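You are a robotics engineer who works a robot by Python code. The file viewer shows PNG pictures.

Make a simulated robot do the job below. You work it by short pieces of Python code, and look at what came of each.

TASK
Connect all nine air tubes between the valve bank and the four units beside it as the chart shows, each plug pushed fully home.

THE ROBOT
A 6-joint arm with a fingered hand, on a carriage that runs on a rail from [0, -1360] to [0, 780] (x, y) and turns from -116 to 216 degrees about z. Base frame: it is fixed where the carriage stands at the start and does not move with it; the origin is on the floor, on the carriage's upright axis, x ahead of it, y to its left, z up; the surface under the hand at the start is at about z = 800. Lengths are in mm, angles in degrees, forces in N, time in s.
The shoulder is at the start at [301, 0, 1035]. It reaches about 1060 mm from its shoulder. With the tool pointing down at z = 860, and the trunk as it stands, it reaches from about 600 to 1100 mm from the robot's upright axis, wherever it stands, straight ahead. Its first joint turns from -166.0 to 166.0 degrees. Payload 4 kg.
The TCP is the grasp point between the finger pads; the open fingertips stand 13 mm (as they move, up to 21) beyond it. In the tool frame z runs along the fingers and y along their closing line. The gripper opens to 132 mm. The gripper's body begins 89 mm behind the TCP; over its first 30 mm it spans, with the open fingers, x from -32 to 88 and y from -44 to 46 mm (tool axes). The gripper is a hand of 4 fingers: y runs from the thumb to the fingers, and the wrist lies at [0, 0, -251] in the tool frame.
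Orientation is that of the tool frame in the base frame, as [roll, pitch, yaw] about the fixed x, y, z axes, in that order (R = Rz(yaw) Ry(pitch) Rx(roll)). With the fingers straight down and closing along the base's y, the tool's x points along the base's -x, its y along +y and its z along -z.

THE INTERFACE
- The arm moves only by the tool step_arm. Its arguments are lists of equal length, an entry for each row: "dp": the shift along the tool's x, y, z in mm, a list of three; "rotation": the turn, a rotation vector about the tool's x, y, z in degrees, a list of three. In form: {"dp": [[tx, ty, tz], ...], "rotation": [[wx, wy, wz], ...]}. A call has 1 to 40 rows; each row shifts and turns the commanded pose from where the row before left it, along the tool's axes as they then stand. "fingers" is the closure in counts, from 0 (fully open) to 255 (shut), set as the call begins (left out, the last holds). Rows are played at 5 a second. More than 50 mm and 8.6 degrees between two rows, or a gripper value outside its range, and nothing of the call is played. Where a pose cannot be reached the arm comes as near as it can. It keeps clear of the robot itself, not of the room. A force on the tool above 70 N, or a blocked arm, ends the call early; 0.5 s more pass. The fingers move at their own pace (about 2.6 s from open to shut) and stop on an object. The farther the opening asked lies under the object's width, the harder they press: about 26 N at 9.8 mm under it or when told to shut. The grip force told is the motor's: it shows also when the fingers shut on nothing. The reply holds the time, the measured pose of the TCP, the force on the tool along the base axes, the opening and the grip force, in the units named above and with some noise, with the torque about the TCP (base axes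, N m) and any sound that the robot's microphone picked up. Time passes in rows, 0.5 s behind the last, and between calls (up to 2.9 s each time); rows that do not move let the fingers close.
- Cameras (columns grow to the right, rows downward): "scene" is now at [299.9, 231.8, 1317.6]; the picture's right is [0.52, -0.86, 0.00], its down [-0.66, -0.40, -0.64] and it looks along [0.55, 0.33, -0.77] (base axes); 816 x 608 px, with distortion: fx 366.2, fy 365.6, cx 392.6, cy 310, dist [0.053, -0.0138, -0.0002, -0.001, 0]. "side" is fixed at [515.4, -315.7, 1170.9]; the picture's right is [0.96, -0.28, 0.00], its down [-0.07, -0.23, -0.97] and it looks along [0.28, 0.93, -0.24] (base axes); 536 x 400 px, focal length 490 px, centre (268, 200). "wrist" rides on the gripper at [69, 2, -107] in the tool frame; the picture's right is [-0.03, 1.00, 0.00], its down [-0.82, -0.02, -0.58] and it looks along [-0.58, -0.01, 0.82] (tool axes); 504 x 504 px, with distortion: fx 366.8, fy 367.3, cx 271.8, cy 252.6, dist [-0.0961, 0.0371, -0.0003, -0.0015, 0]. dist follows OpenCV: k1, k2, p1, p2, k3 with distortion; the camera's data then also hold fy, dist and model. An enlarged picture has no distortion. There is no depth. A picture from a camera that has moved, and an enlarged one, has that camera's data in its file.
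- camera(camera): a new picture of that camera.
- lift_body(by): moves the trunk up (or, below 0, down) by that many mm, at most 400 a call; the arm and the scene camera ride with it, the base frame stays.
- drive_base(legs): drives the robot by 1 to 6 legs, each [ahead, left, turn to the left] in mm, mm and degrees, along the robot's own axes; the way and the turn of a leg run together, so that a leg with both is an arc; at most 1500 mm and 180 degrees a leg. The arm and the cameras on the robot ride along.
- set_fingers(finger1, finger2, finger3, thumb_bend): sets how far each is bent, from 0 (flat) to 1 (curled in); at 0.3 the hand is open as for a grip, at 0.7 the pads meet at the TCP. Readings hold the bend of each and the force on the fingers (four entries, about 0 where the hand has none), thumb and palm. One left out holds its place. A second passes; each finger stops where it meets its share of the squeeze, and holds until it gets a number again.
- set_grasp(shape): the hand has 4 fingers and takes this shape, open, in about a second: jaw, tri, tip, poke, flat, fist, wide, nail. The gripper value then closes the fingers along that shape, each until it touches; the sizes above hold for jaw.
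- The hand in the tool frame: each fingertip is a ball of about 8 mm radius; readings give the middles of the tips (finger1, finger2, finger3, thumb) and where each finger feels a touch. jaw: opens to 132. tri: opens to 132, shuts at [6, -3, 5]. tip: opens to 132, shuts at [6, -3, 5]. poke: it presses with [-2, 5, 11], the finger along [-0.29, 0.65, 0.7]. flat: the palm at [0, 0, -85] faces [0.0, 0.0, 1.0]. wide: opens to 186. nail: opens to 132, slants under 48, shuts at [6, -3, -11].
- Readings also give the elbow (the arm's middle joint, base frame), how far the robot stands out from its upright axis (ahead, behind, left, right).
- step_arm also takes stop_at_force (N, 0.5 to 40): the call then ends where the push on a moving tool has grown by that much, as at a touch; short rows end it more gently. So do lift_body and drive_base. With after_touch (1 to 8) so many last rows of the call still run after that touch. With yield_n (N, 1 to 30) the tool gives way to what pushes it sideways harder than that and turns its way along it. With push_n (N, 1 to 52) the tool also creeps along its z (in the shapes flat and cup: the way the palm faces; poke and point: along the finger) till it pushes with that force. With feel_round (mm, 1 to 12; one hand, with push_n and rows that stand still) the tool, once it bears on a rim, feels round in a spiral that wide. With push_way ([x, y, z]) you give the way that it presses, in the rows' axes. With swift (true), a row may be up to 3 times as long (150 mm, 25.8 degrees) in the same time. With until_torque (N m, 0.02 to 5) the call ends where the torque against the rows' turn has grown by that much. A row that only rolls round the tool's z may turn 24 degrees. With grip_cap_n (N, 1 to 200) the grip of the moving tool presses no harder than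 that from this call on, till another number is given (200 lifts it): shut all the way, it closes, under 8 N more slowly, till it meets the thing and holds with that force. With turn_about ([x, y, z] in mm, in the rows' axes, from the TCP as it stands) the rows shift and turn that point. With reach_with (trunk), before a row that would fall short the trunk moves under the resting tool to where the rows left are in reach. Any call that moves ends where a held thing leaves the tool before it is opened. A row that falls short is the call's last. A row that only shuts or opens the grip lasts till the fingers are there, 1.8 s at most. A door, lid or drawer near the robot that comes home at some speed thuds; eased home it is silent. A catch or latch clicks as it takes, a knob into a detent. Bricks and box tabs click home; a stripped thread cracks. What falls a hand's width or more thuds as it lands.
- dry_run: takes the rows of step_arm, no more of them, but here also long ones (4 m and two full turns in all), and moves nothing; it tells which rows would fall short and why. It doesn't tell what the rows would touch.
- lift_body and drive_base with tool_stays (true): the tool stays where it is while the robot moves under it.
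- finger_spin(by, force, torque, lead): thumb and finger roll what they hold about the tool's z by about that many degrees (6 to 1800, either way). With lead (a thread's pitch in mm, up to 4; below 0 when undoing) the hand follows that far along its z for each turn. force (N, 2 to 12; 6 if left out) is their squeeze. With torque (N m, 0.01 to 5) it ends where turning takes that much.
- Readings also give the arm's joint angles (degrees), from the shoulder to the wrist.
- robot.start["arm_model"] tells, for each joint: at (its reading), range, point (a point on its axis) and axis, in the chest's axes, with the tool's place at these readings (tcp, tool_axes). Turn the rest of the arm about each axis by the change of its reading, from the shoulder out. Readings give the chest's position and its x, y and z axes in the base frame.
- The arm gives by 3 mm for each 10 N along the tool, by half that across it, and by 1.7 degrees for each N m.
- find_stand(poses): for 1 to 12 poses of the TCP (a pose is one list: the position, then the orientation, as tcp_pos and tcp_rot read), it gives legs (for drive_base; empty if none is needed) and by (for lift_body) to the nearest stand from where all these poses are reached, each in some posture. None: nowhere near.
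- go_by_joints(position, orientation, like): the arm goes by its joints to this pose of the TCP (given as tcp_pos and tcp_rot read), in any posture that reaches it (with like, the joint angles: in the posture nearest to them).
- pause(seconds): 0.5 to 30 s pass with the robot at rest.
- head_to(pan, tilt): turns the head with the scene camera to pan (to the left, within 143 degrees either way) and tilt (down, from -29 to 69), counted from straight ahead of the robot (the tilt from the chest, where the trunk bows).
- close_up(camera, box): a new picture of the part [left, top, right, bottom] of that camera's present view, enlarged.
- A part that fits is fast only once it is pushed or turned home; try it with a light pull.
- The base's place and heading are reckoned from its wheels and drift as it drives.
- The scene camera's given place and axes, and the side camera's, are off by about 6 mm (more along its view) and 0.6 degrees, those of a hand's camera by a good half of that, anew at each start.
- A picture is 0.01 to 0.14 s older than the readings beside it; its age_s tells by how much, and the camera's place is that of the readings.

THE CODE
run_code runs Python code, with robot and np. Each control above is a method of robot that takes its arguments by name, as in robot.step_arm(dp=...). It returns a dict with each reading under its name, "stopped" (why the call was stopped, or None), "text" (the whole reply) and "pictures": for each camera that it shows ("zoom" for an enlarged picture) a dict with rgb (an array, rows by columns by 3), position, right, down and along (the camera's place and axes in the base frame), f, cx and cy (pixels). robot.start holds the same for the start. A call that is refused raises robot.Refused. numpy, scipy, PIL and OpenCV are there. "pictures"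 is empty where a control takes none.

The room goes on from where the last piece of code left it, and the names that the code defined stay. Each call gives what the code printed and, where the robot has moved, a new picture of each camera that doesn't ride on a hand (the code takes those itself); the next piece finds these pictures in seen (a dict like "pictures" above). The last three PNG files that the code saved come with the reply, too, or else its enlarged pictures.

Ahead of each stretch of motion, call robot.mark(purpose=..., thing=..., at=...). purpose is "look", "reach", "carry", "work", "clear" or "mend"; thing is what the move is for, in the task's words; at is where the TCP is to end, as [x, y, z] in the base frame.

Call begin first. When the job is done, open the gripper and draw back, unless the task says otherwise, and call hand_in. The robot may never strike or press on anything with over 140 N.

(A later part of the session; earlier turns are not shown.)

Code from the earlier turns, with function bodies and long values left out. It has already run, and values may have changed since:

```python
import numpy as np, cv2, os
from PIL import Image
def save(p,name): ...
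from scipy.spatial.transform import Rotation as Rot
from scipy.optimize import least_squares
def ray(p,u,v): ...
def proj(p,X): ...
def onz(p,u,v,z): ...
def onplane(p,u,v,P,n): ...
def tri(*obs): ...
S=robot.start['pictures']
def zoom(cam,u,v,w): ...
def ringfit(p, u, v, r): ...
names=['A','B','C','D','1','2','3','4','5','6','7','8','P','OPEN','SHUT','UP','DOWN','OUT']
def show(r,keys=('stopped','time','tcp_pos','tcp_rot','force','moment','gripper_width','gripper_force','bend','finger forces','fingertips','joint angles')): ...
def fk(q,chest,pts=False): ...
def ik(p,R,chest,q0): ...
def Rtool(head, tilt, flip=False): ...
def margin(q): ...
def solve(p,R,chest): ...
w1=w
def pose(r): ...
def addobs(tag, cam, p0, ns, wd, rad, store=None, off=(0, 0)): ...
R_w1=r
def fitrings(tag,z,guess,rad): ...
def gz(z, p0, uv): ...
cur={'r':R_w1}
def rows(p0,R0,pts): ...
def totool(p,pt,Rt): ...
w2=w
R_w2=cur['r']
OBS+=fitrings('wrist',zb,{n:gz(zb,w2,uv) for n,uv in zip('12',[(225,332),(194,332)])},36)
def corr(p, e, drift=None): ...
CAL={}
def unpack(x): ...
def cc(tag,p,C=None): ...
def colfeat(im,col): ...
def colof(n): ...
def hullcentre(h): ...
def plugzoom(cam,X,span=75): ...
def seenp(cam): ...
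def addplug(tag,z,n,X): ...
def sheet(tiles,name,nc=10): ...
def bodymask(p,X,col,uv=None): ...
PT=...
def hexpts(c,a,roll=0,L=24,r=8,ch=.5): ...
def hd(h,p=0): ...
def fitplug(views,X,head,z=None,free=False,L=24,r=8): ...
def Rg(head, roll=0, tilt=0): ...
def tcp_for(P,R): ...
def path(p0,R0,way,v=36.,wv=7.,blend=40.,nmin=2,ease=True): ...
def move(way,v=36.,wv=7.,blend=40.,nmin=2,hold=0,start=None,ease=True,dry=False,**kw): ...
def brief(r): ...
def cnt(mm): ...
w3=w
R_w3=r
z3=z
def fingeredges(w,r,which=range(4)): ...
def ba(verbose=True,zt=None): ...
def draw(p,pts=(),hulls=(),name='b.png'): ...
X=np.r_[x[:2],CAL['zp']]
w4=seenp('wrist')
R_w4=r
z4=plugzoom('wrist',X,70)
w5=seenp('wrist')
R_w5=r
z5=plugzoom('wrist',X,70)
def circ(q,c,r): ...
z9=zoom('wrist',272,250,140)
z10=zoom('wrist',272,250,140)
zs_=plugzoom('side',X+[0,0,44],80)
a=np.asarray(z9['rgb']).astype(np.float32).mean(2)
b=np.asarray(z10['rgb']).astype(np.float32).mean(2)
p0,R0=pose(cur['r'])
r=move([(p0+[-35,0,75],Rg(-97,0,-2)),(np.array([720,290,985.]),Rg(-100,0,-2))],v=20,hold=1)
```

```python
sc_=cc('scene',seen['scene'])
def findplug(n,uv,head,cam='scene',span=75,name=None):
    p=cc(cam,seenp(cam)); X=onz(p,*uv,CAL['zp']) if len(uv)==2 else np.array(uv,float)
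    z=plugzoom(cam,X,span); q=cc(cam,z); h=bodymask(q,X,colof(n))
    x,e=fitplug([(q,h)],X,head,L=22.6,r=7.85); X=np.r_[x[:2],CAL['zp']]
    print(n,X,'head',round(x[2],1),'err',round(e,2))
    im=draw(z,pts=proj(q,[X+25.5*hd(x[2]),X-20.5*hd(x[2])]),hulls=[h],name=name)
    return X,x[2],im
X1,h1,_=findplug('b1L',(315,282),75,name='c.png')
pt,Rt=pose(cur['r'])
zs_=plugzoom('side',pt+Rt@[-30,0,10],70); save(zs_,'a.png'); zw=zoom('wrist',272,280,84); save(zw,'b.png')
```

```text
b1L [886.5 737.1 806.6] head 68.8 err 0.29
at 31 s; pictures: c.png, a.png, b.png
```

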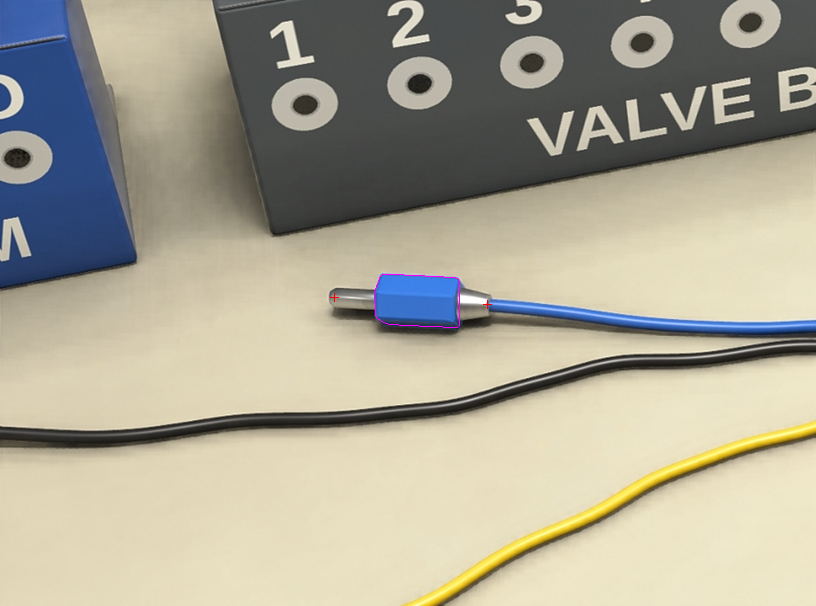

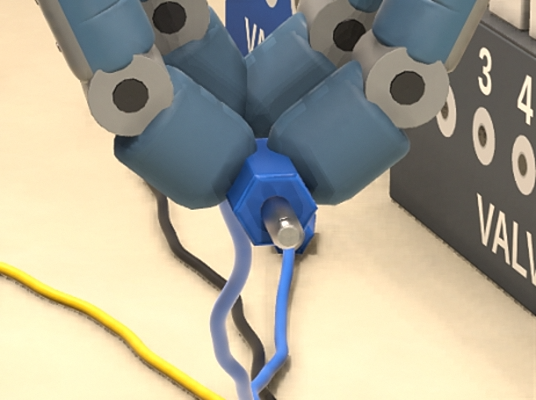

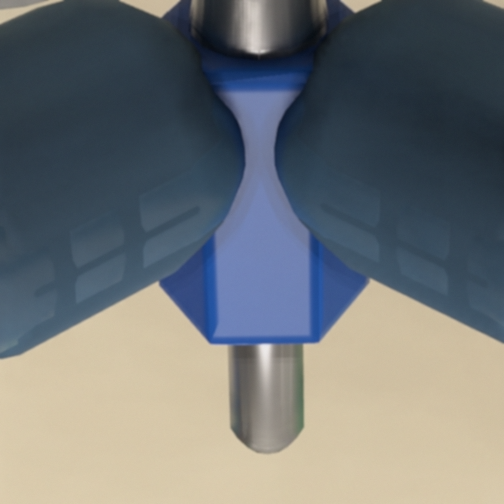

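```python
from scipy.ndimage import map_coordinates
from scipy.spatial import ConvexHull
# wrist camera in the tool frame (mean of the given places)
ms=[totool(a,*pose(b)) for a,b in ((S['wrist'],robot.start),(w1,R_w1),(w2,R_w2),(w3,R_w3),(w4,R_w4),(w5,R_w5),(z9,cur['r']))][:6]
MNT={k:np.mean([m[k] for m in ms],0) for k in ('position','right','down','along')}; MNT['position']=np.array([69.1,1.7,-107.1])
def wtool(z):
    q=dict(z); q.update(MNT); return cc('wrist',q)
DIM=dict(L=22.6,r=7.9,rp=2.8,lp=14.2,cp=1.0,rc0=5.2,rc1=3.2,lc=9.0)
def plugframe(x):   # x: centre(3), yaw, pitch, roll ; in tool frame the plug points along -x, its top is -z
    M=Rot.from_euler('zyx',[x[3],x[4],0],degrees=True).as_matrix()@Rot.from_euler('x',x[5],degrees=True).as_matrix()
    return np.array(x[:3]),M@[-1,0,0],M@[0,1,0],M@[0,0,-1]
def parts(x,D):
    c,a,s,u=plugframe(x); L=D['L']/2
    def ring(l,r,n): t=np.arange(n)*2*np.pi/n; return c+a*l+r*(np.outer(np.cos(t),s)+np.outer(np.sin(t),u))
    return {'body':np.vstack([ring(L-.4,D['r'],6),ring(L,D['r']-.4,6),ring(-L+.4,D['r'],6),ring(-L,D['r']-.4,6)]),
            'pin':np.vstack([ring(L,D['rp'],32),ring(L+D['lp']-D['cp'],D['rp'],32),ring(L+D['lp'],D['rp']-D['cp'],32)]),
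            'cone':np.vstack([ring(-L,D['rc0'],32),ring(-L-D['lc'],D['rc1'],32)])}
def samples(q,x,D,allbody=False):
    Pp=parts(x,D); c,a,s,u=plugframe(x); out=[]; L=D['L']/2
    hb=cv2.convexHull(proj(q,Pp['body']).astype(np.float32)); hc=cv2.convexHull(proj(q,Pp['cone']).astype(np.float32))
    sc=q['f']/np.linalg.norm(c-q['position'])
    for k,P in Pp.items():
        uv=proj(q,P); v=ConvexHull(uv).vertices
        for i,j in zip(v,np.roll(v,-1)):
            d=uv[j]-uv[i]; l=np.linalg.norm(d); n=np.array([d[1],-d[0]])/l; m=max(1,int(l/sc/.6))
            for t in (np.arange(m)+.5)/m:
                X=P[i]*(1-t)+P[j]*t; al=(X-c)@a; p=tuple(float(e) for e in uv[i]*(1-t)+uv[j]*t)
                if k=='body' and not allbody and al<L-1.5: continue
                if k=='body' and cv2.pointPolygonTest(hc,p,True)>-sc: continue
                if k=='pin' and cv2.pointPolygonTest(hb,p,True)>-.7*sc: continue
                if k=='cone' and al>-L-1.0: continue
                out.append((k,i,j,t,n))
    return out
def edgefit(views,x0,D=None,freeD=(),ranges=(1.6,1.0,.6,.4,.3),allbody=False,fix=None):
    D=dict(D or DIM); x=np.array(x0,float)
    ims=[cv2.GaussianBlur(np.asarray(q['rgb']).astype(np.float32),(0,0),1.0) for q in views]
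    for rg in ranges:
        T=[]
        for q,im in zip(views,ims):
            sm=samples(q,x,D,allbody); Pp=parts(x,D); sc=q['f']/np.linalg.norm(x[:3]-q['position'])
            uv=proj(q,np.array([Pp[k][i]*(1-t)+Pp[k][j]*t for k,i,j,t,n in sm])); N=np.array([s[4] for s in sm])
            o=np.arange(-rg*sc*1.5,rg*sc*1.5+.01,.5); G=uv[:,None]+N[:,None]*o[None,:,None]
            V=np.stack([map_coordinates(im[...,c],[G[...,1],G[...,0]],order=1,mode='nearest') for c in range(3)],-1)
            g=np.linalg.norm(np.gradient(V,axis=1),axis=2); gw=g*np.exp(-.5*(o/(rg*sc))**2)
            b=gw.argmax(1); st=g[np.arange(len(b)),b]; ok=(st>1.2)&(b>0)&(b<len(o)-1)
            T.append((q,[s for s,k in zip(sm,ok) if k],(uv+N*o[b][:,None])[ok],N[ok],sc))
        def f(y):
            DD=dict(D); DD.update(zip(freeD,y[6:])); Pp=parts(y[:6],DD); res=[]
            for q,sm,tg,N,sc in T:
                uv=proj(q,np.array([Pp[k][i]*(1-t)+Pp[k][j]*t for k,i,j,t,n in sm])); res+=list(((uv-tg)*N).sum(1)/sc)
            res+=list((y[:6]-np.array(x0))*(fix if fix is not None else np.array([.02,.02,.02,.01,.01,.01])))
            return np.array(res)
        s=least_squares(f,np.r_[x,[D[k] for k in freeD]],loss='cauchy',f_scale=rg/3)
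        x=s.x[:6]; D.update(zip(freeD,s.x[6:]))
    return x,D,float(np.median(np.abs(s.fun))),T
def overlay(q,x,D=None,T=None,name='b.png'):
    Pp=parts(x,D or DIM); im=draw(q,hulls=[cv2.convexHull(proj(q,P).astype(np.float32))[:,0] for P in Pp.values()],name=None)
    if T is not None:
        for u,v in T[2]: cv2.circle(im,(int(round(u)),int(round(v))),1,(0,255,0),-1)
    if name: Image.fromarray(im).save(name)
    return im
pt5,Rt5=pose(R_w5); q5=wtool(z5)
c5=onplane(q5,*hullcentre(PT[-1][5]),Rt5.T@(np.array([0,0,806.6])-pt5*[0,0,1]),Rt5.T@[0,0,1.]); print('on table',c5)
x5,D5,e,T=edgefit([q5],np.r_[c5,0,-2,0],freeD=('L','r','rp','lp','rc0','rc1','lc'),allbody=True,fix=np.array([.02,.02,10,.01,0.0,.01]))
with np.printoptions(precision=2): print(x5,{k:round(v,2) for k,v in D5.items()},e)
overlay(q5,x5,D5,T[0],'a.png');
```

```text
on table [-22.2   1.6   6.4]
[-21.96   1.66   6.37  -0.47  -0.55  -0.27] {'L': np.float64(23.32), 'r': np.float64(7.58), 'rp': np.float64(2.79), 'lp': np.float64(15.19), 'cp': 1.0, 'rc0': np.float64(4.88), 'rc1': np.float64(3.12), 'lc': np.float64(8.94)} 0.020296399496711144
at 31 s; pictures: a.png
```

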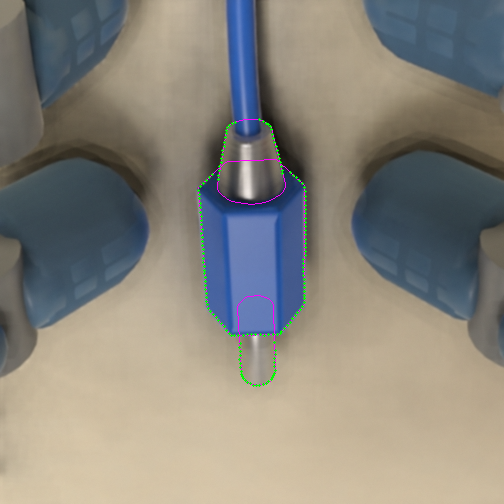

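```python
Ds=[]
for zz,rr_,o in ((z3,R_w3,PT[-3]),(z4,R_w4,PT[-2]),(z5,R_w5,PT[-1])):
    p_,R_=pose(rr_); q=wtool(zz); up=R_.T@[0,0,1.]
    c=onplane(q,*hullcentre(o[5]),R_.T@(np.array([0,0,806.6])-p_*[0,0,1]),up); a=R_.T@hd(-94.5)
    x,D,e,T=edgefit([q],np.r_[c,0,np.degrees(np.arcsin(a[2])),0],D=D5,freeD=('L','r','rp','lp','rc0','rc1','lc'),allbody=True,fix=np.array([.02,.02,10,.01,10,.01]))
    print(np.round(x,2),{k:round(float(v),2) for k,v in D.items()},round(e,3)); Ds.append(D)
DIM={k:float(np.mean([d[k] for d in Ds])) for k in DIM}; print(DIM)
def inhand(x0=(-22,0.5,9,0,-2,0),name='b.png',box=(272,262,110),ranges=(2.5,1.6,1.0,.6,.4,.3)):
    z=zoom('wrist',*box); q=wtool(z); x,D,e,T=edgefit([q],x0,ranges=ranges); overlay(q,x,D,T[0],name)
    c,a,s,u=plugframe(x); tip=c+a*(DIM['L']/2+DIM['lp'])
    print('in hand',np.round(x,1),'tip',tip,'err',round(e,3),'n',len(T[0][1])); return x
xh=inhand()
c,a,s,u=plugframe(xh); qs=totool(cc('side',zs_),*pose(cur['r'])); overlay(qs,xh,name='a.png');
```

```text
[-25.7   5.4  70.2  -0.1  -0.3  -0.8] {'L': 23.31, 'r': 7.8, 'rp': 2.87, 'lp': 15.01, 'cp': 1.0, 'rc0': 4.96, 'rc1': 3.51, 'lc': 7.41} 0.057
[-22.3   1.9  22.2  -0.1   0.4   0. ] {'L': 23.5, 'r': 7.69, 'rp': 2.82, 'lp': 15.06, 'cp': 1.0, 'rc0': 4.95, 'rc1': 3.16, 'lc': 8.92} 0.023
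[-22.    1.6   6.4  -0.5  -1.9  -0.4] {'L': 23.1, 'r': 7.57, 'rp': 2.78, 'lp': 14.88, 'cp': 1.0, 'rc0': 4.88, 'rc1': 3.13, 'lc': 8.81} 0.021
{'L': 23.301691876358067, 'r': 7.685883811010602, 'rp': 2.8209559867189795, 'lp': 14.981345378154737, 'cp': 1.0, 'rc0': 4.932232238092868, 'rc1': 3.263721025134277, 'lc': 8.379108118141403}
in hand [-22.5   1.4  10.3   0.2  -1.8   0.1] tip [-49.1   1.3   9.5] err 0.026 n 101
at 31 s; pictures: b.png, a.png
```

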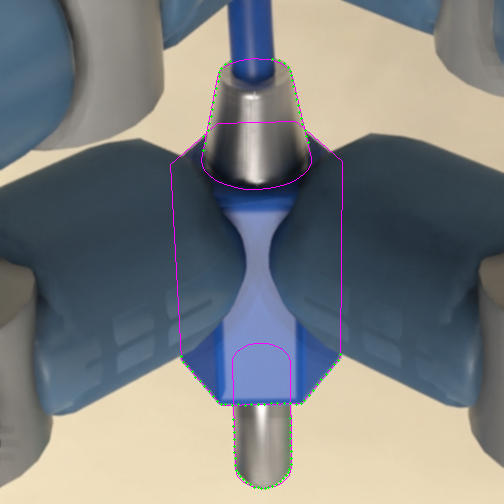

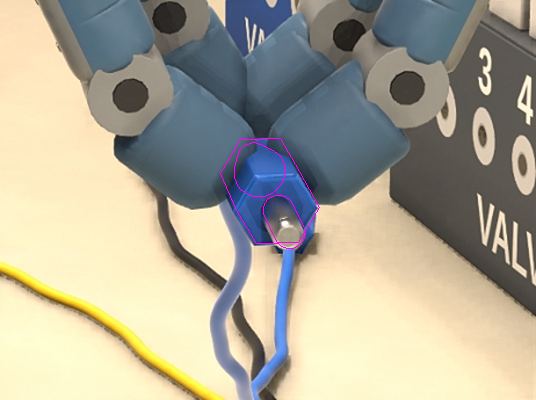

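```python
DIM=dict(Ds[2]); xh=inhand(xh,name=None,ranges=(.8,.5,.3))
LT=DIM['L']/2+DIM['lp']
def tipof(x): c,a,s,u=plugframe(x); return c+a*LT,a
def insert_pose(sock,x,gap,roll=0):
    # tool pose that puts the pin tip 'gap' mm before the socket, the plug along +x
    tip,a=tipof(x); R=Rg(0,roll,-2); ab=R@a; v=np.cross(ab,[1,0,0]); 
    R=Rot.from_rotvec(v/max(np.linalg.norm(v),1e-9)*np.arcsin(np.linalg.norm(v))).as_matrix()@R
    return np.array(sock)-[gap,0,0]-R@tip,R
pi,Ri=insert_pose(CAL['sock']['5'],xh,14); print(pi)
robot.mark(purpose='carry',thing='right plug of the first blue tube to valve port 5',at=pi.tolist())
way=[(np.array([712,243,982.]),Rg(-100,0,-2)),(np.array([800,262,945.]),Rg(-92,0,-2)),(np.array([858,350,910.]),Rg(-85,0,-2)),(np.array([862,520,885.]),Rg(-55,0,-2)),(pi+[-8,-15,10],Rg(-6,0,-2)),(pi,Ri)]
r=move(way,v=24,wv=6,blend=22,hold=2); brief(r)
w=seenp('wrist'); save(w,'c.png'); xh2=inhand(xh,ranges=(.8,.5,.3))
save(zoom('scene',370,260,200),'a.png')
```

```text
in hand [-21.9   1.4   9.4   0.3  -1.5   0.3] tip [-48.3   1.3   8.7] err 0.045 n 102
[874.5 619.3 856.9]
t 37.3 stop None tcp [873.4, 619.8, 857.6] [-179.8, -1.5, -180.0] F [-0.9, 0.0, -0.4] M [0.0, 0.03, -0.03] w 0.3 6.1
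  ff [0.0, 5.9, 6.0, 0.1, 0.0, 0.1] tips [[17.6, 4.7, 5.8], [-17.5, 8.8, 4.4], [-18.0, -9.3, 4.8], [17.3, -3.2, 5.4]] q [-2.5, 37.1, 0.0, 98.5, -0.2, 45.9, -87.0]
   mean force : [0.37, 0.07, -0.15]
   touch : [None, [-18.0, 5.6, 6.5], [-17.1, -5.1, 6.3], None]
in hand [-21.7   1.5   9.1  -0.3  -1.3  -0.6] tip [-48.1   1.7   8.5] err 0.039 n 101
at 38 s; pictures: scene, side, c.png, b.png, a.png
```

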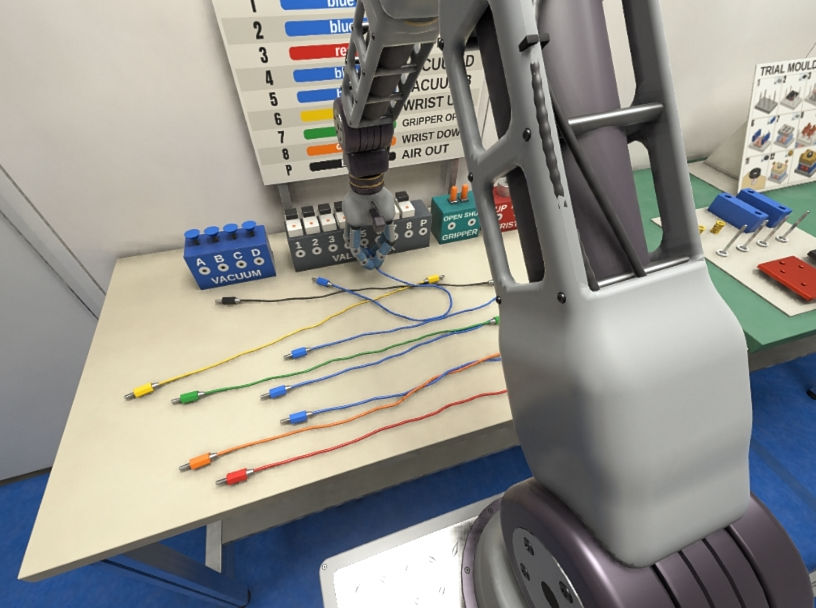

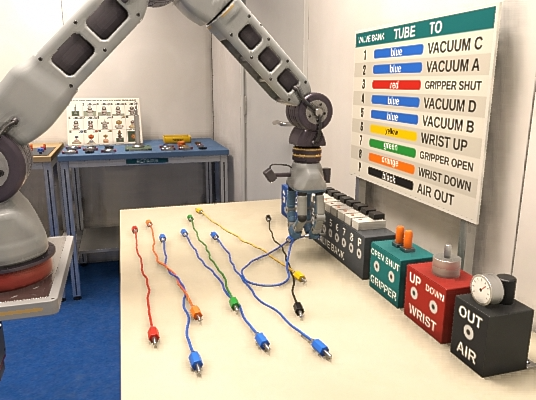

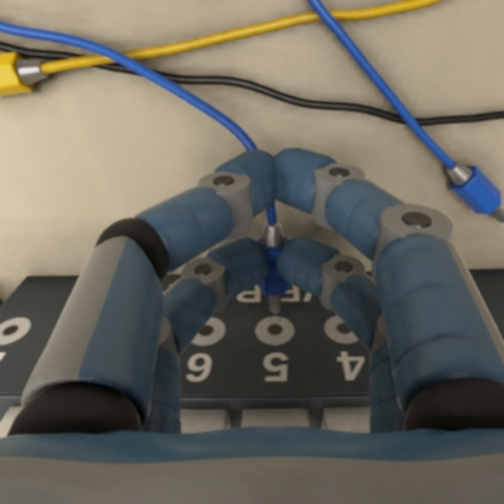

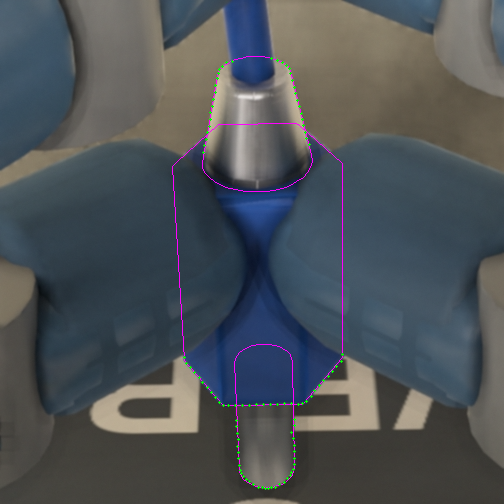

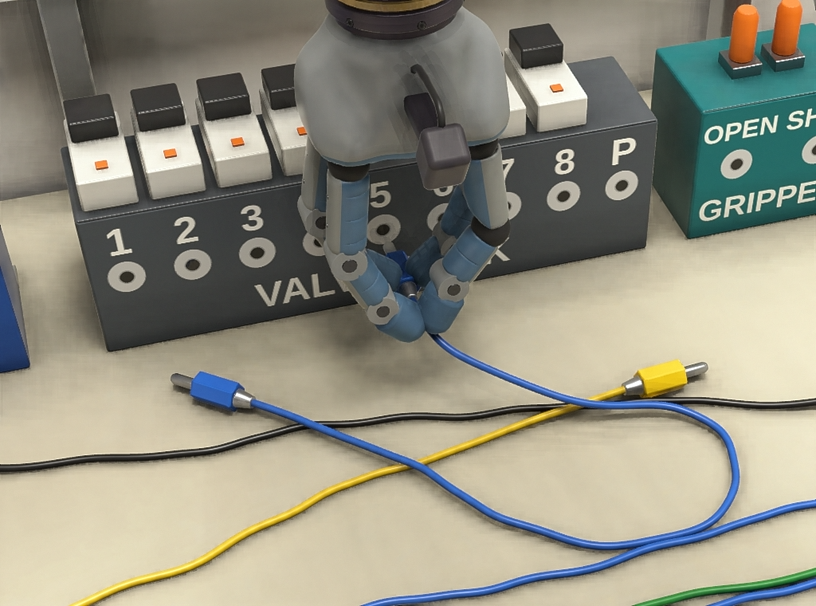

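```python
def ringedges(q,c,Rr,rg):
    im=cv2.GaussianBlur(np.asarray(q['rgb']).astype(np.float32).min(2),(0,0),.9); H,W=im.shape
    t=np.arange(72)*2*np.pi/72; E=np.stack([0*t,np.cos(t),np.sin(t)],1)
    o=np.arange(-rg*1.5,rg*1.5+.001,.04); P=c+E[:,None]*(Rr+o)[None,:,None]
    uv=proj(q,P.reshape(-1,3)).reshape(72,len(o),2); V=map_coordinates(im,[uv[...,1],uv[...,0]],order=1,mode='nearest')
    g=-np.gradient(V,axis=1); b=(g*np.exp(-.5*(o/rg)**2)).argmax(1); k=np.arange(72); e=uv[k,b]
    ins=proj(q,c+E*(Rr+o[b]-1.)[:,None]); out=proj(q,c+E*(Rr+o[b]+1.)[:,None])
    vi=map_coordinates(im,[ins[:,1],ins[:,0]],order=1,mode='nearest'); vo=map_coordinates(im,[out[:,1],out[:,0]],order=1,mode='nearest')
    ok=(b>0)&(b<len(o)-1)&(e[:,0]>3)&(e[:,0]<W-4)&(e[:,1]>3)&(e[:,1]<H-4)&(vi-vo>25)
    return e[ok]
def sockfit(views,ns,Rr,d0=(0,0,0),freeR=False,ranges=(3,1.5,.8,.4),prior=.05):
    # shift d of the sockets ns that fits their rings in the views
    d=np.array(d0,float)
    for rg in ranges:
        E=[(q,n,ringedges(q,CAL['sock'][n]+d,Rr,rg)) for q in views for n in ns]; E=[e for e in E if len(e[2])>5]
        RY=[(q['position'],np.array([ray(q,*p)[1] for p in e]),CAL['sock'][n]) for q,n,e in E]
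        def f(y):
            res=[]
            for o,D,c in RY:
                c=c+y[:3]; X=o+D*((c[0]-o[0])/D[:,0])[:,None]; res+=list(np.linalg.norm(X-c,axis=1)-(y[3] if freeR else Rr))
            return np.r_[res,(y[:3]-d0)*prior]
        s=least_squares(f,np.r_[d,Rr] if freeR else d,loss='cauchy',f_scale=rg/4); d=s.x[:3]; Rr=s.x[3] if freeR else Rr
    return d,Rr,float(np.median(np.abs(s.fun))),E
zz=[o[1] for o in OBS if o[0]=='wrist'][-3]
print(sockfit([cc('wrist',zz)],['B','C','D'],9,freeR=True)[:3])
def wbase(z,r=None):
    # wrist picture placed by the TCP reading and the mean mount
    p,R=pose(r or cur['r']); q=wtool(z); o=dict(q); o['position']=R@q['position']+p
    for k in ('right','down','along'): o[k]=R@q[k]
    return o
za=zoom('wrist',275,320,170); qa=wbase(za)
d,Rr,e,E=sockfit([qa],['4','5','6'],9,freeR=True); print(d,Rr,e,[len(x[2]) for x in E])
pt,Rt=pose(cur['r']); tip,a=tipof(xh2); print('tip',Rt@tip+pt,'axis',Rt@a*57.3,'socket',CAL['sock']['5']+d)
im=draw(za,pts=[proj(qa,CAL['sock']['5']+d),proj(qa,Rt@tip+pt)],name=None)
for x in E:
    for u,v in x[2]: cv2.circle(im,(int(round(u)),int(round(v))),1,(0,255,0),-1)
Image.fromarray(im).save('a.png')
save(plugzoom('side',CAL['sock']['5']-[15,0,0],150),'b.png')
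```

```text
(array([ 0.3, -0.1, -0.1]), np.float64(9.674070388735023), 0.0034584960779291407)
[-0.7  0.1 -1.3] 9.586233415856091 0.0025441479002230594 [43, 72, 44]
tip [921.3 621.4 847.8] axis [57.3  0.3 -0.2] socket [935.9 620.9 845.7]
at 38 s; pictures: a.png, b.png
```

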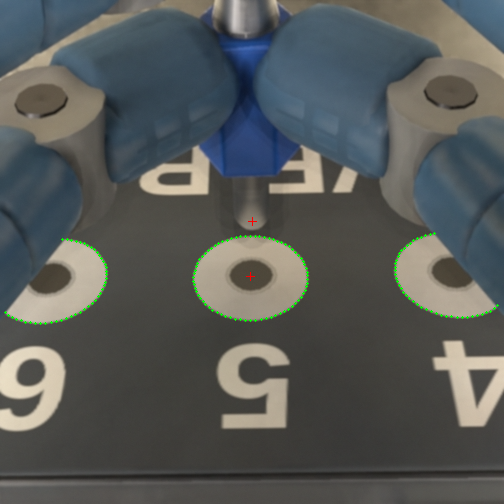

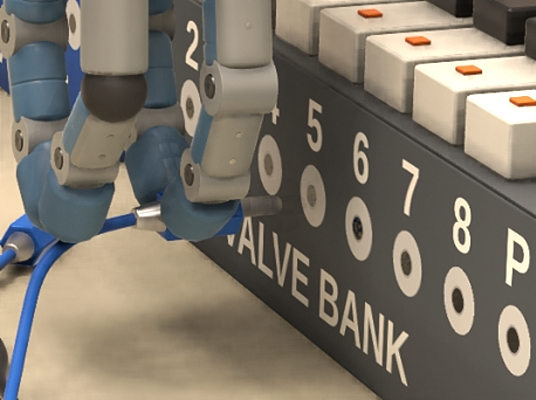

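```python
RR=9.59
zs_=plugzoom('side',CAL['sock']['5']-[15,0,0],150); qs=cc('side',zs_)
ds,_,e,E=sockfit([qs],['6','7','8'],RR,prior=.3); print(ds,e)
off=(CAL['sock']['5']+ds)-(CAL['sock']['5']+d)
def xbase(x,pt,Rt,off=0):
    return {k:P@Rt.T+pt+off for k,P in parts(x,DIM).items()}
big=dict(qs); k=3; cx0,cy0=200,130
im=cv2.resize(np.asarray(zs_['rgb']).astype(np.uint8)[cy0:cy0+140,cx0:cx0+180],None,fx=4,fy=4,interpolation=cv2.INTER_CUBIC)
im=np.clip(im.astype(float)*1.6,0,255).astype(np.uint8)
T4=lambda uv:(np.array(uv)-[cx0,cy0]+.5)*4-.5
for P in xbase(xh2,pt,Rt,off).values(): cv2.polylines(im,[np.round(T4(cv2.convexHull(proj(qs,P).astype(np.float32))[:,0])).astype(np.int32)],True,(255,0,255),1)
for n in '456': cv2.drawMarker(im,tuple(int(a) for a in T4(proj(qs,CAL['sock'][n]+ds))),(255,0,0),cv2.MARKER_CROSS,12,1)
Image.fromarray(im).save('a.png')
```

```text
[ 0.2  0.  -0.2] 0.005502009251056705
at 38 s; pictures: a.png
```

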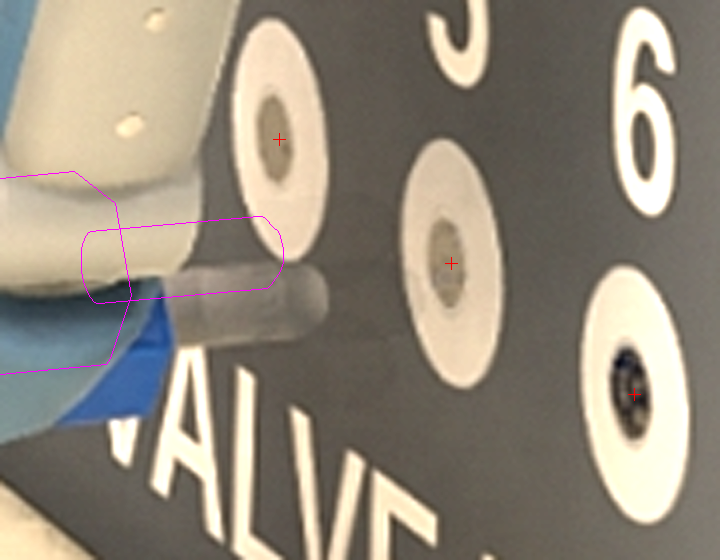

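```python
DIM0=dict(DIM); oc=wtool(za)['position']
def scaled(x,s): return np.r_[oc+(np.array(x[:3])-oc)*s,x[3:]],{k:v*s for k,v in DIM0.items()}
for s in (1.0,1.02,1.03,1.04):
    x,D=scaled(xh2,s); P=parts(x,D)['pin']@Rt.T+pt+off; uv=T4(proj(qs,P)); m=uv[32:]
    print(s,'right',uv[:,0].max(),'top/bot at tip',m[:,1].min(),m[:,1].max())
x,D=scaled(xh2,1.031)
im=cv2.resize(np.asarray(zs_['rgb']).astype(np.uint8)[cy0:cy0+140,cx0:cx0+180],None,fx=4,fy=4,interpolation=cv2.INTER_CUBIC)
im=np.clip(im.astype(float)*1.6,0,255).astype(np.uint8)
for P in parts(x,D).values(): cv2.polylines(im,[np.round(T4(cv2.convexHull(proj(qs,P@Rt.T+pt+off).astype(np.float32))[:,0])).astype(np.int32)],True,(255,0,255),1)
Image.fromarray(im).save('a.png'); print(x,D)
```

```text
1.0 right 283.4556095617763 top/bot at tip 215.89223832879497 287.7069107025029
1.02 right 311.36142312816287 top/bot at tip 243.70282239319647 316.89058090354115
1.03 right 325.29104084238065 top/bot at tip 257.58426064842286 331.4576698139815
1.04 right 339.2051670445028 top/bot at tip 271.4498327380927 346.0082985471961
[-24.7   1.5  12.9  -0.3  -1.3  -0.6] {'L': np.float64(23.812445758119786), 'r': np.float64(7.802552003969934), 'rp': np.float64(2.861464050098314), 'lp': np.float64(15.336863665203401), 'cp': 1.031, 'rc0': np.float64(5.03462362455438), 'rc1': np.float64(3.2231233704626474), 'lc': np.float64(9.080150251191952)}
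at 38 s; pictures: a.png
```

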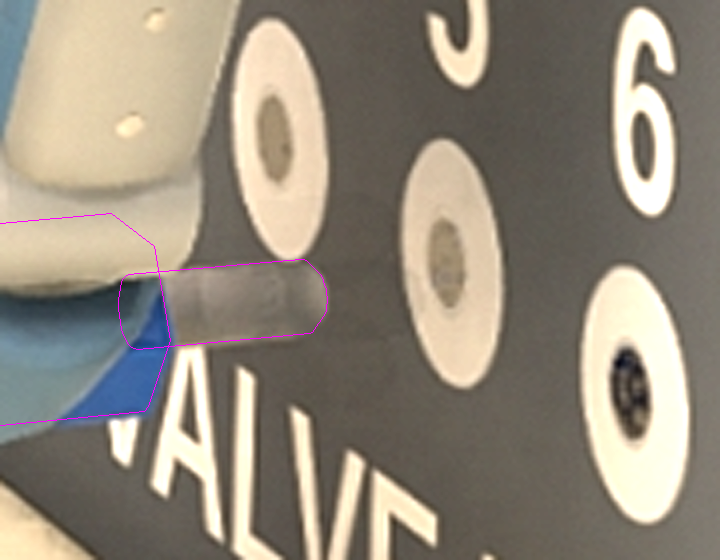

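```python
xh,DIM=scaled(xh2,1.032); LT=DIM['L']/2+DIM['lp']
tip,a=tipof(xh); err=(CAL['sock']['5']+d)-(Rt@tip+pt); print('socket - tip',err)
def rel(steps,R=None,**kw):
    # shifts along the base axes, no turn
    R=pose(cur['r'])[1] if R is None else R
    r=robot.step_arm(dp=[(R.T@np.array(s,float)).tolist() for s in steps],rotation=[[0,0,0]]*len(steps),**kw); cur['r']=r; return r
robot.mark(purpose='work',thing='push the blue plug into valve port 5',at=(pt+err+[DIM['lp'],0,0]).tolist())
first=err-[3.5,0,0]
r=rel([first/2]*2+[[1.5,0,0]]*7,stop_at_force=3); brief(r)
za=zoom('wrist',272,290,130); save(za,'b.png'); xh3=inhand(xh,name=None,ranges=(.8,.5,.3))
save(plugzoom('side',CAL['sock']['5']-[15,0,0],150),'a.png')
```

```text
socket - tip [10.8 -0.5  1.9]
t 40.0 stop stopped in row 9: the force on the tool changed by as much as was asked; the commanded pose now lies on the row's line, as far along as the tool got tcp [888.3, 618.8, 858.9] [-179.7, -1.4, -179.7] F [0.8, -0.3, 0.5] M [-0.03, 0.0, -0.01] w 0.3 6.5
  ff [0.1, 6.8, 6.4, 0.0, 0.0, 0.0] tips [[17.6, 4.7, 5.8], [-17.5, 8.8, 4.4], [-18.0, -9.3, 4.8], [17.3, -3.2, 5.4]] q [-2.3, 38.6, 0.0, 95.1, -0.2, 47.7, -87.2]
   touch : [None, [-18.6, 6.4, 7.8], [-17.7, -5.2, 8.6], None]
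   stopped in row 9 : the force on the tool changed by as much as was asked; the commanded pose now lies on the row's line, as far along as the tool got
in hand [-26.2   1.6  14.9  -1.1  -5.2   0.2] tip [-53.4   2.1  12.4] err 0.039 n 85
at 40 s; pictures: scene, side, b.png, a.png
```

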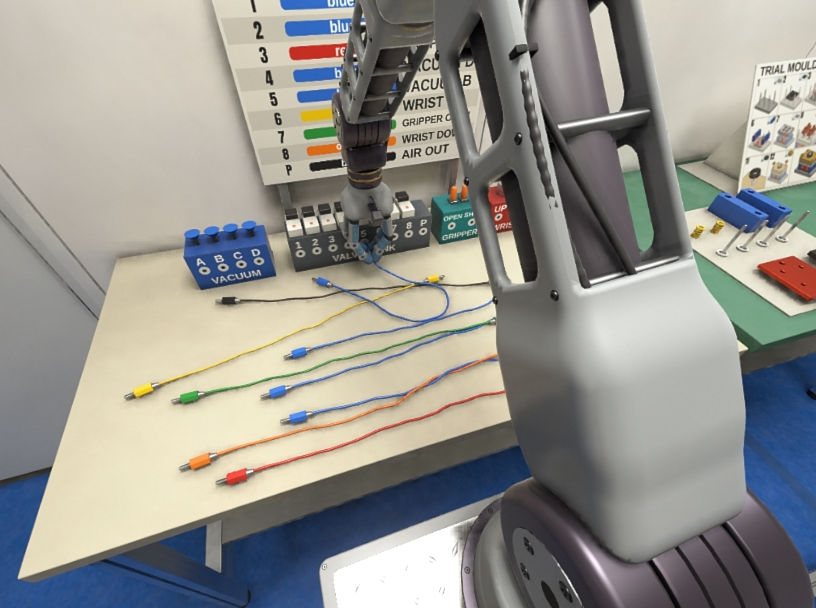

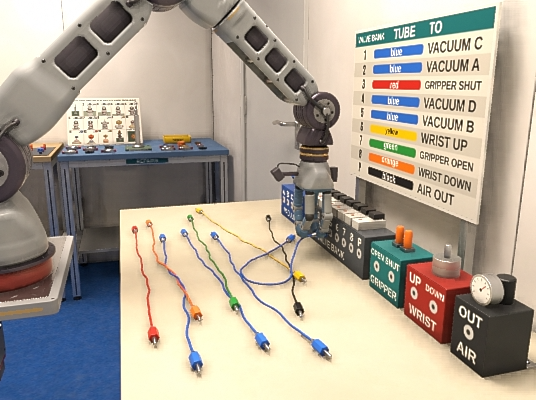

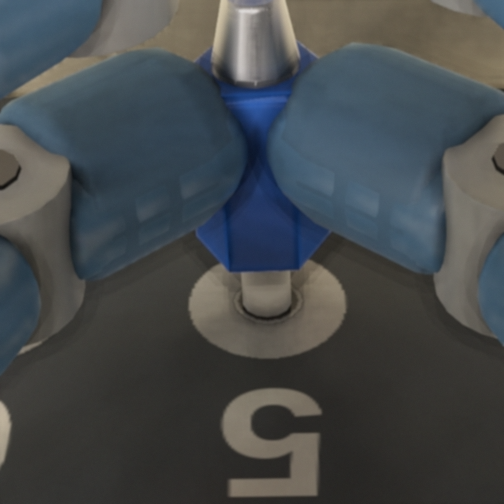

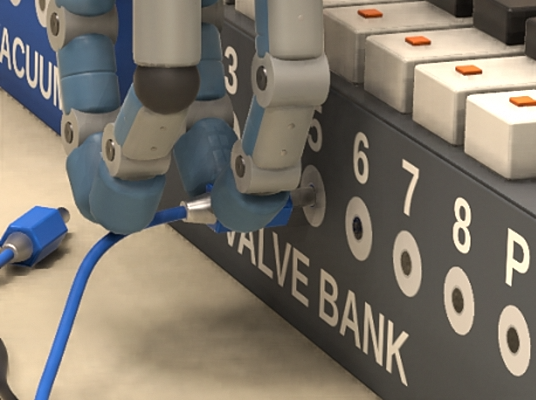

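```python
r=rel([[1.5,0,0]]*9,stop_at_force=12); brief(r)
za=zoom('wrist',272,290,130); save(za,'b.png')
save(plugzoom('side',CAL['sock']['5']-[15,0,0],150),'a.png')
```

```text
t 42.1 stop None tcp [897.8, 619.8, 859.0] [-179.8, -1.7, -179.8] F [-8.4, 0.7, 2.3] M [0.01, 0.02, 0.02] w 0.3 8.5
  ff [0.0, 9.0, 8.1, 0.0, 0.1, 0.0] tips [[17.6, 4.7, 5.8], [-17.5, 8.8, 4.4], [-18.0, -9.3, 4.8], [17.3, -3.2, 5.4]] q [-2.3, 39.8, 0.0, 92.8, -0.2, 49.2, -87.2]
   touch : [None, [-16.6, 5.7, 9.0], [-16.6, -5.8, 8.6], None]
at 42 s; pictures: scene, side, b.png, a.png
```

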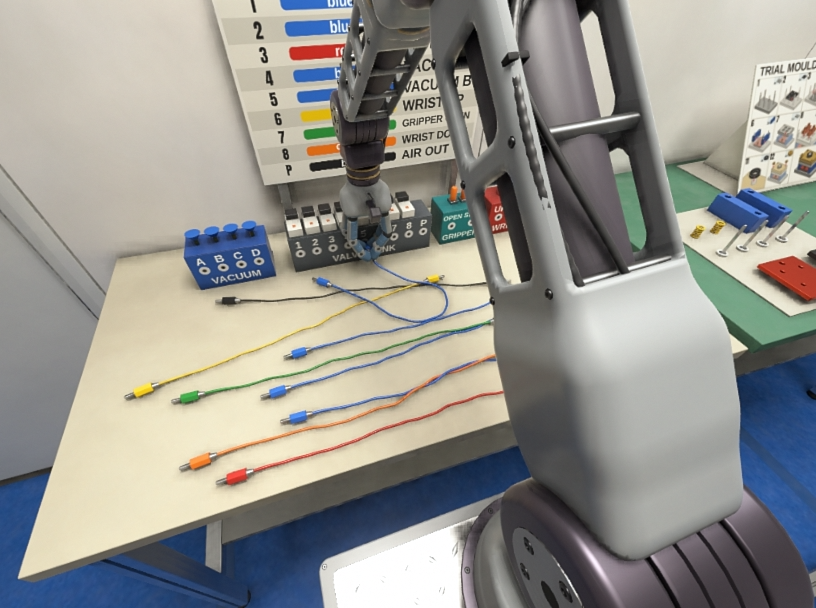

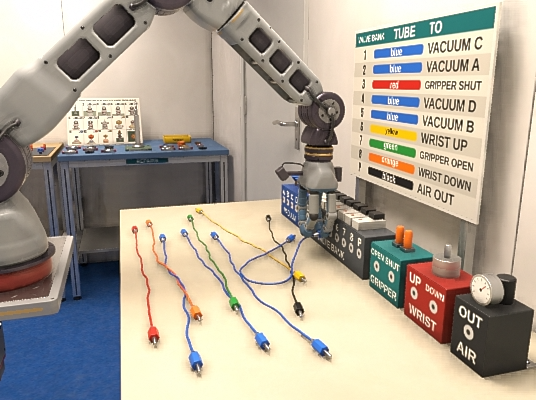

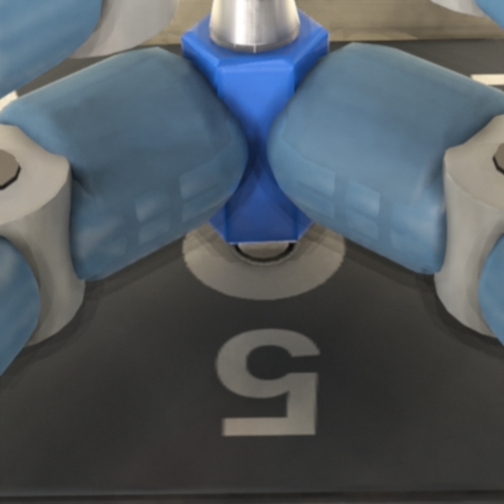

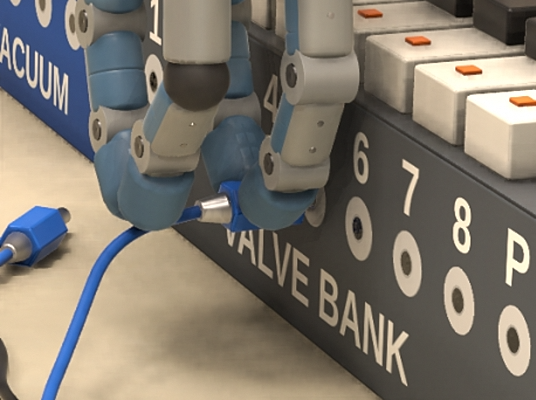

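```python
robot.mark(purpose='work',thing='set the fingers behind the blue plug in port 5',at=[875,620,853.5])
r=rel([[-2,0,0],[0,0,0],[0,0,0],[-7,0,0],[-8,0,-1.5],[-7,0,-2.5],[-1,0,-1.5],[0,0,0]],fingers=cnt(18)); brief(r)
za=zoom('wrist',272,300,170); save(za,'b.png')
save(plugzoom('side',CAL['sock']['5']-[15,0,0],150),'a.png')
qa=wbase(za); d,_,e,E=sockfit([qa],['4','5','6'],RR); print(d,e,[len(x[2]) for x in E])
```

```text
t 43.7 stop None tcp [877.8, 618.6, 853.0] [-179.8, -1.4, -179.9] F [0.5, -0.1, -1.0] M [0.02, 0.0, 0.04] w 17.4 0.0
  ff [0.0, 0.1, 0.0, 0.1, 0.0, 0.0] tips [[18.3, 17.0, 5.2], [-18.7, 17.5, 6.2], [-17.9, -17.0, 5.1], [18.1, -17.7, 5.3]] q [-2.3, 37.9, 0.0, 97.7, -0.2, 45.8, -87.2]
[-0.7  0.8 -1. ] 0.002709247036218443 [43, 49, 66]
at 44 s; pictures: scene, side, b.png, a.png
```

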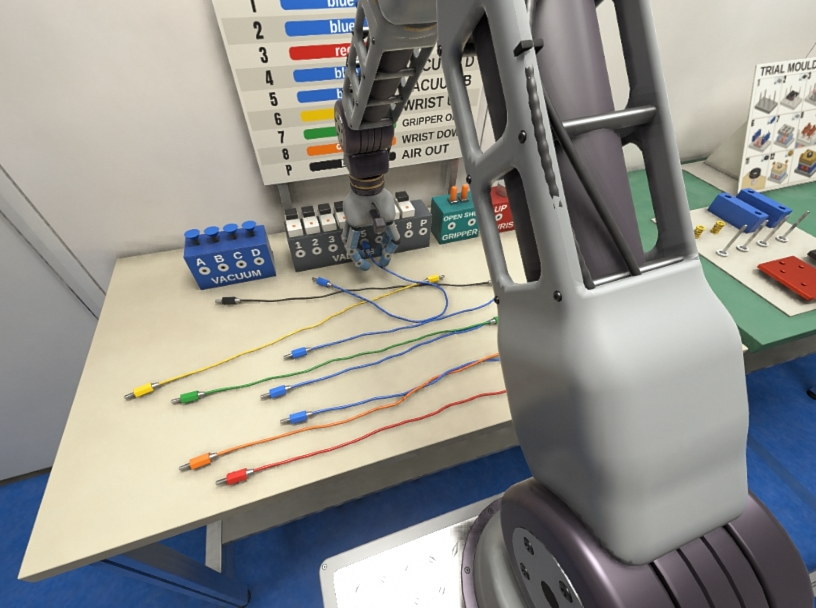

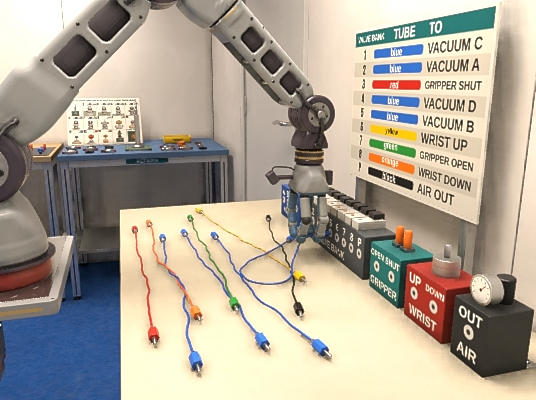

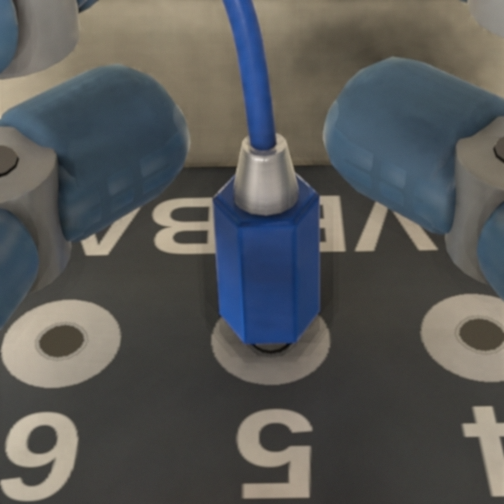

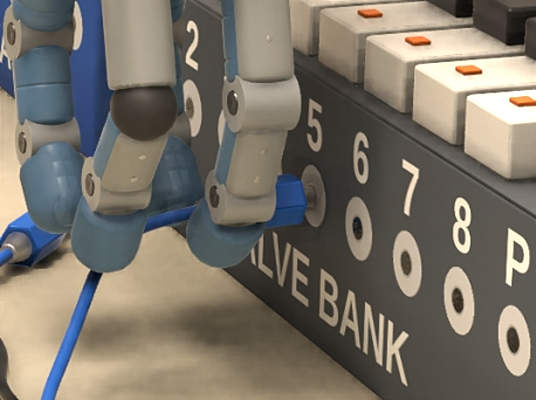

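```python
def nbrs(n,k=1):
    i=names.index(n); return [m for m in names[max(0,i-k):i+k+1] if abs(CAL['sock'][m][1]-CAL['sock'][n][1])<36*k+16]
def seat(n,gap0=2.,box=(272,300,170),name='b.png',roll0=0,ns=None):
    z=zoom('wrist',*box); pt,Rt=pose(cur['r']); qa=wbase(z)
    d,_,e,E=sockfit([qa],ns or nbrs(n),RR); Sx=CAL['sock'][n]+d
    c=Rt.T@(Sx-[gap0+DIM['L']/2,0,0]-pt); a=Rt.T@[1,0,0]
    x0=np.r_[c,-np.degrees(np.arcsin(a[1])),np.degrees(np.arcsin(a[2])),roll0]
    D=dict(DIM); D['lp']=1.1; q=wtool(z)
    x,D,e2,T=edgefit([q],x0,D=D,allbody=True,ranges=(2,1.3,.8,.5,.3)); overlay(q,x,D,T[0],name)
    c,a,s,u=plugframe(x); fr=Rt@(c+a*DIM['L']/2)+pt-Sx
    o=qa['position']; dr=(Sx+fr-o); k=(Sx[2]-o[2])/dr[2]; fr2=o+dr*k-Sx
    print(n,'front face - socket',fr,'on axis',fr2,'axis',Rt@a*57.3,'roll',round(x[5],1),'err',round(e,3),round(e2,3),'d',d); return fr2,x,d
seat('5',5,name='c.png')
robot.mark(purpose='work',thing='press the blue plug home in valve port 5',at=[888,619,853])
r=rel([[0,0.5,0],[0,0.5,0],[0,0,0]],fingers=255); brief(r)
save(zoom('wrist',272,290,130),'a.png')
r=rel([[1.5,0,0]]*9,stop_at_force=16); brief(r)
save(zoom('wrist',272,290,130),'b.png')
```

```text
5 front face - socket [-7.5 -0.1  1.6] on axis [-5.9 -0.1  0. ] axis [57.3  0.5 -0.6] roll -1.6 err 0.003 0.058 d [-0.7  0.8 -1. ]
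t 45.4 stop None tcp [875.5, 619.9, 852.8] [-179.9, -1.5, -179.9] F [-1.3, 0.7, -0.2] M [0.04, 0.04, 0.02] w 0.0 11.6
  ff [0.0, 4.5, 3.8, 0.1, 0.1, 0.1] tips [[17.8, 8.6, 6.3], [-18.1, 9.0, 4.5], [-18.0, -7.4, 4.8], [18.9, -2.3, 5.2]] q [-2.4, 37.8, 0.0, 97.8, -0.2, 45.8, -87.0]
   touch : [None, [-21.0, 3.9, 3.4], [-21.1, -2.6, 3.7], None]
t 47.8 stop stopped in row 9: the force on the tool changed by as much as was asked; the commanded pose now lies on the row's line, as far along as the tool got tcp [882.2, 619.3, 851.9] [-179.5, -1.7, -179.9] F [-5.6, 0.7, 0.4] M [-0.04, 0.05, -0.03] w 0.0 25.9
  ff [0.0, 8.5, 8.0, 0.0, 0.0, 0.1] tips [[17.8, 8.6, 6.3], [-18.1, 9.0, 4.5], [-17.8, -6.8, 5.0], [17.9, -0.7, 5.7]] q [-2.4, 38.6, 0.0, 96.4, -0.4, 46.7, -86.9]
   touch : [None, [-19.5, 4.4, 3.9], [-20.6, -1.3, 3.5], None]
   heard : snap
   stopped in row 9 : the force on the tool changed by as much as was asked; the commanded pose now lies on the row's line, as far along as the tool got
at 48 s; pictures: scene, side, c.png, a.png, b.png
```

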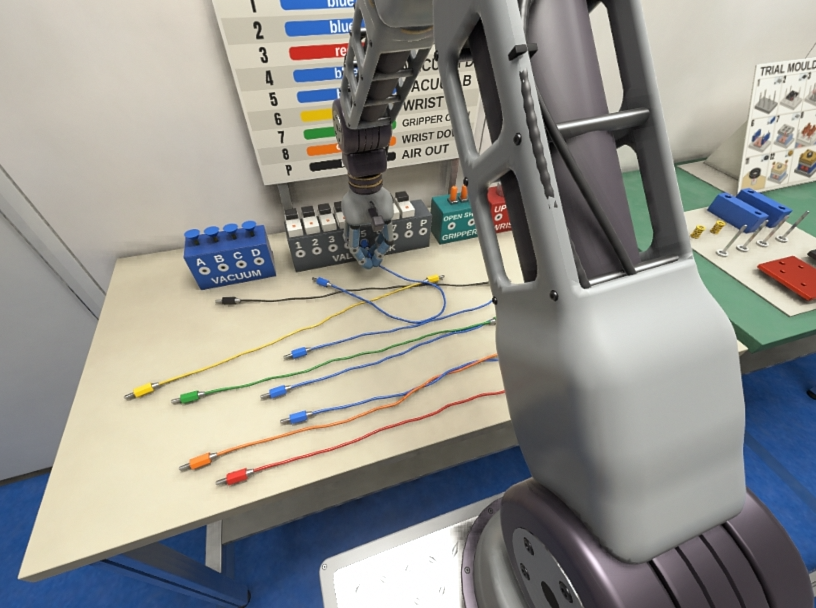

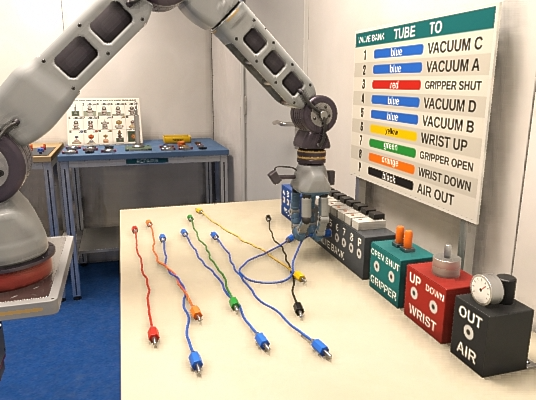

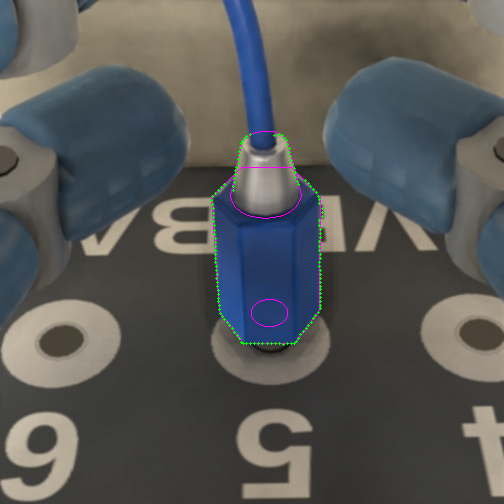

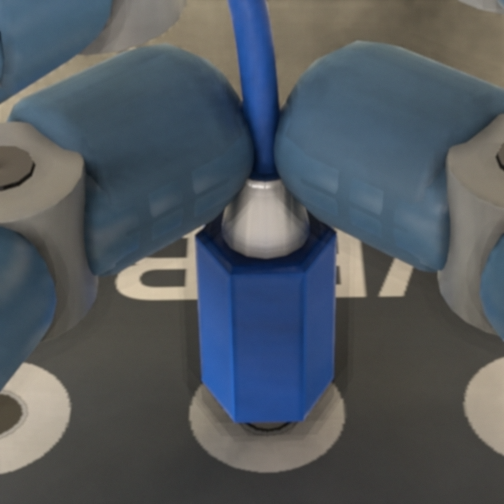

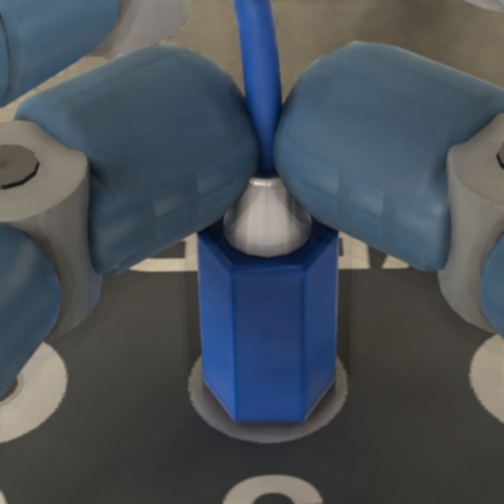

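```python
robot.mark(purpose='work',thing='light pull on the blue plug in port 5',at=[879,619,852])
r=rel([[-1.5,0,0]]*4+[[0,0,0]]*2,stop_at_force=9); brief(r)
seat('5',0,name='a.png')
robot.mark(purpose='clear',thing='blue plug in port 5',at=[872,619,875])
r=rel([[0,0,0],[0,0,0],[-1,0,4],[-2,0,9],[-2,0,10]],fingers=cnt(24)); brief(r)
seat('5',0,box=(272,270,200),name='b.png')
X1,h1,_=findplug('b1L',(321,282),50,name='c.png')
```

```text
t 49.4 stop None tcp [880.2, 620.0, 852.9] [-179.7, -1.4, -179.9] F [6.1, -1.3, -0.3] M [0.02, -0.01, -0.02] w 0.0 26.2
  ff [0.0, 2.5, 2.7, 0.0, 0.1, 0.1] tips [[17.8, 8.6, 6.3], [-18.1, 9.0, 4.5], [-17.8, -6.8, 5.0], [17.9, -0.7, 5.7]] q [-2.5, 38.1, 0.0, 97.3, -0.4, 46.0, -86.7]
   mean force : [5.15, -0.81, -0.64]
   touch : [None, [-22.2, 3.8, 4.1], [-22.4, -2.0, 3.7], None]
5 front face - socket [-3.   0.3  2.3] on axis [-0.6  0.3  0. ] axis [57.  -1.1 -5.6] roll -0.7 err 0.002 0.038 d [-0.6  0.5 -1.7]
t 52.0 stop None tcp [873.4, 618.4, 874.5] [-179.7, -1.3, -179.9] F [-0.6, 0.4, 0.4] M [-0.05, 0.03, 0.01] w 25.0 0.1
  ff [0.0, 0.0, 0.0, 0.1, 0.1, 0.0] tips [[17.8, 20.2, 5.3], [-17.7, 19.7, 5.0], [-18.1, -19.9, 4.1], [17.5, -20.1, 5.1]] q [-2.5, 35.5, 0.0, 98.1, -0.4, 47.8, -86.8]
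5 front face - socket [-2.7  0.2  6.3] on axis [3.3 0.2 0. ] axis [57.1 -0.1  5.1] roll 7.4 err 0.014 0.051 d [-0.1 -0.6 -1.9]
b1L [881.3 725.6 806.6] head 45.9 err 0.26
at 52 s; pictures: scene, side, a.png, b.png, c.png
```

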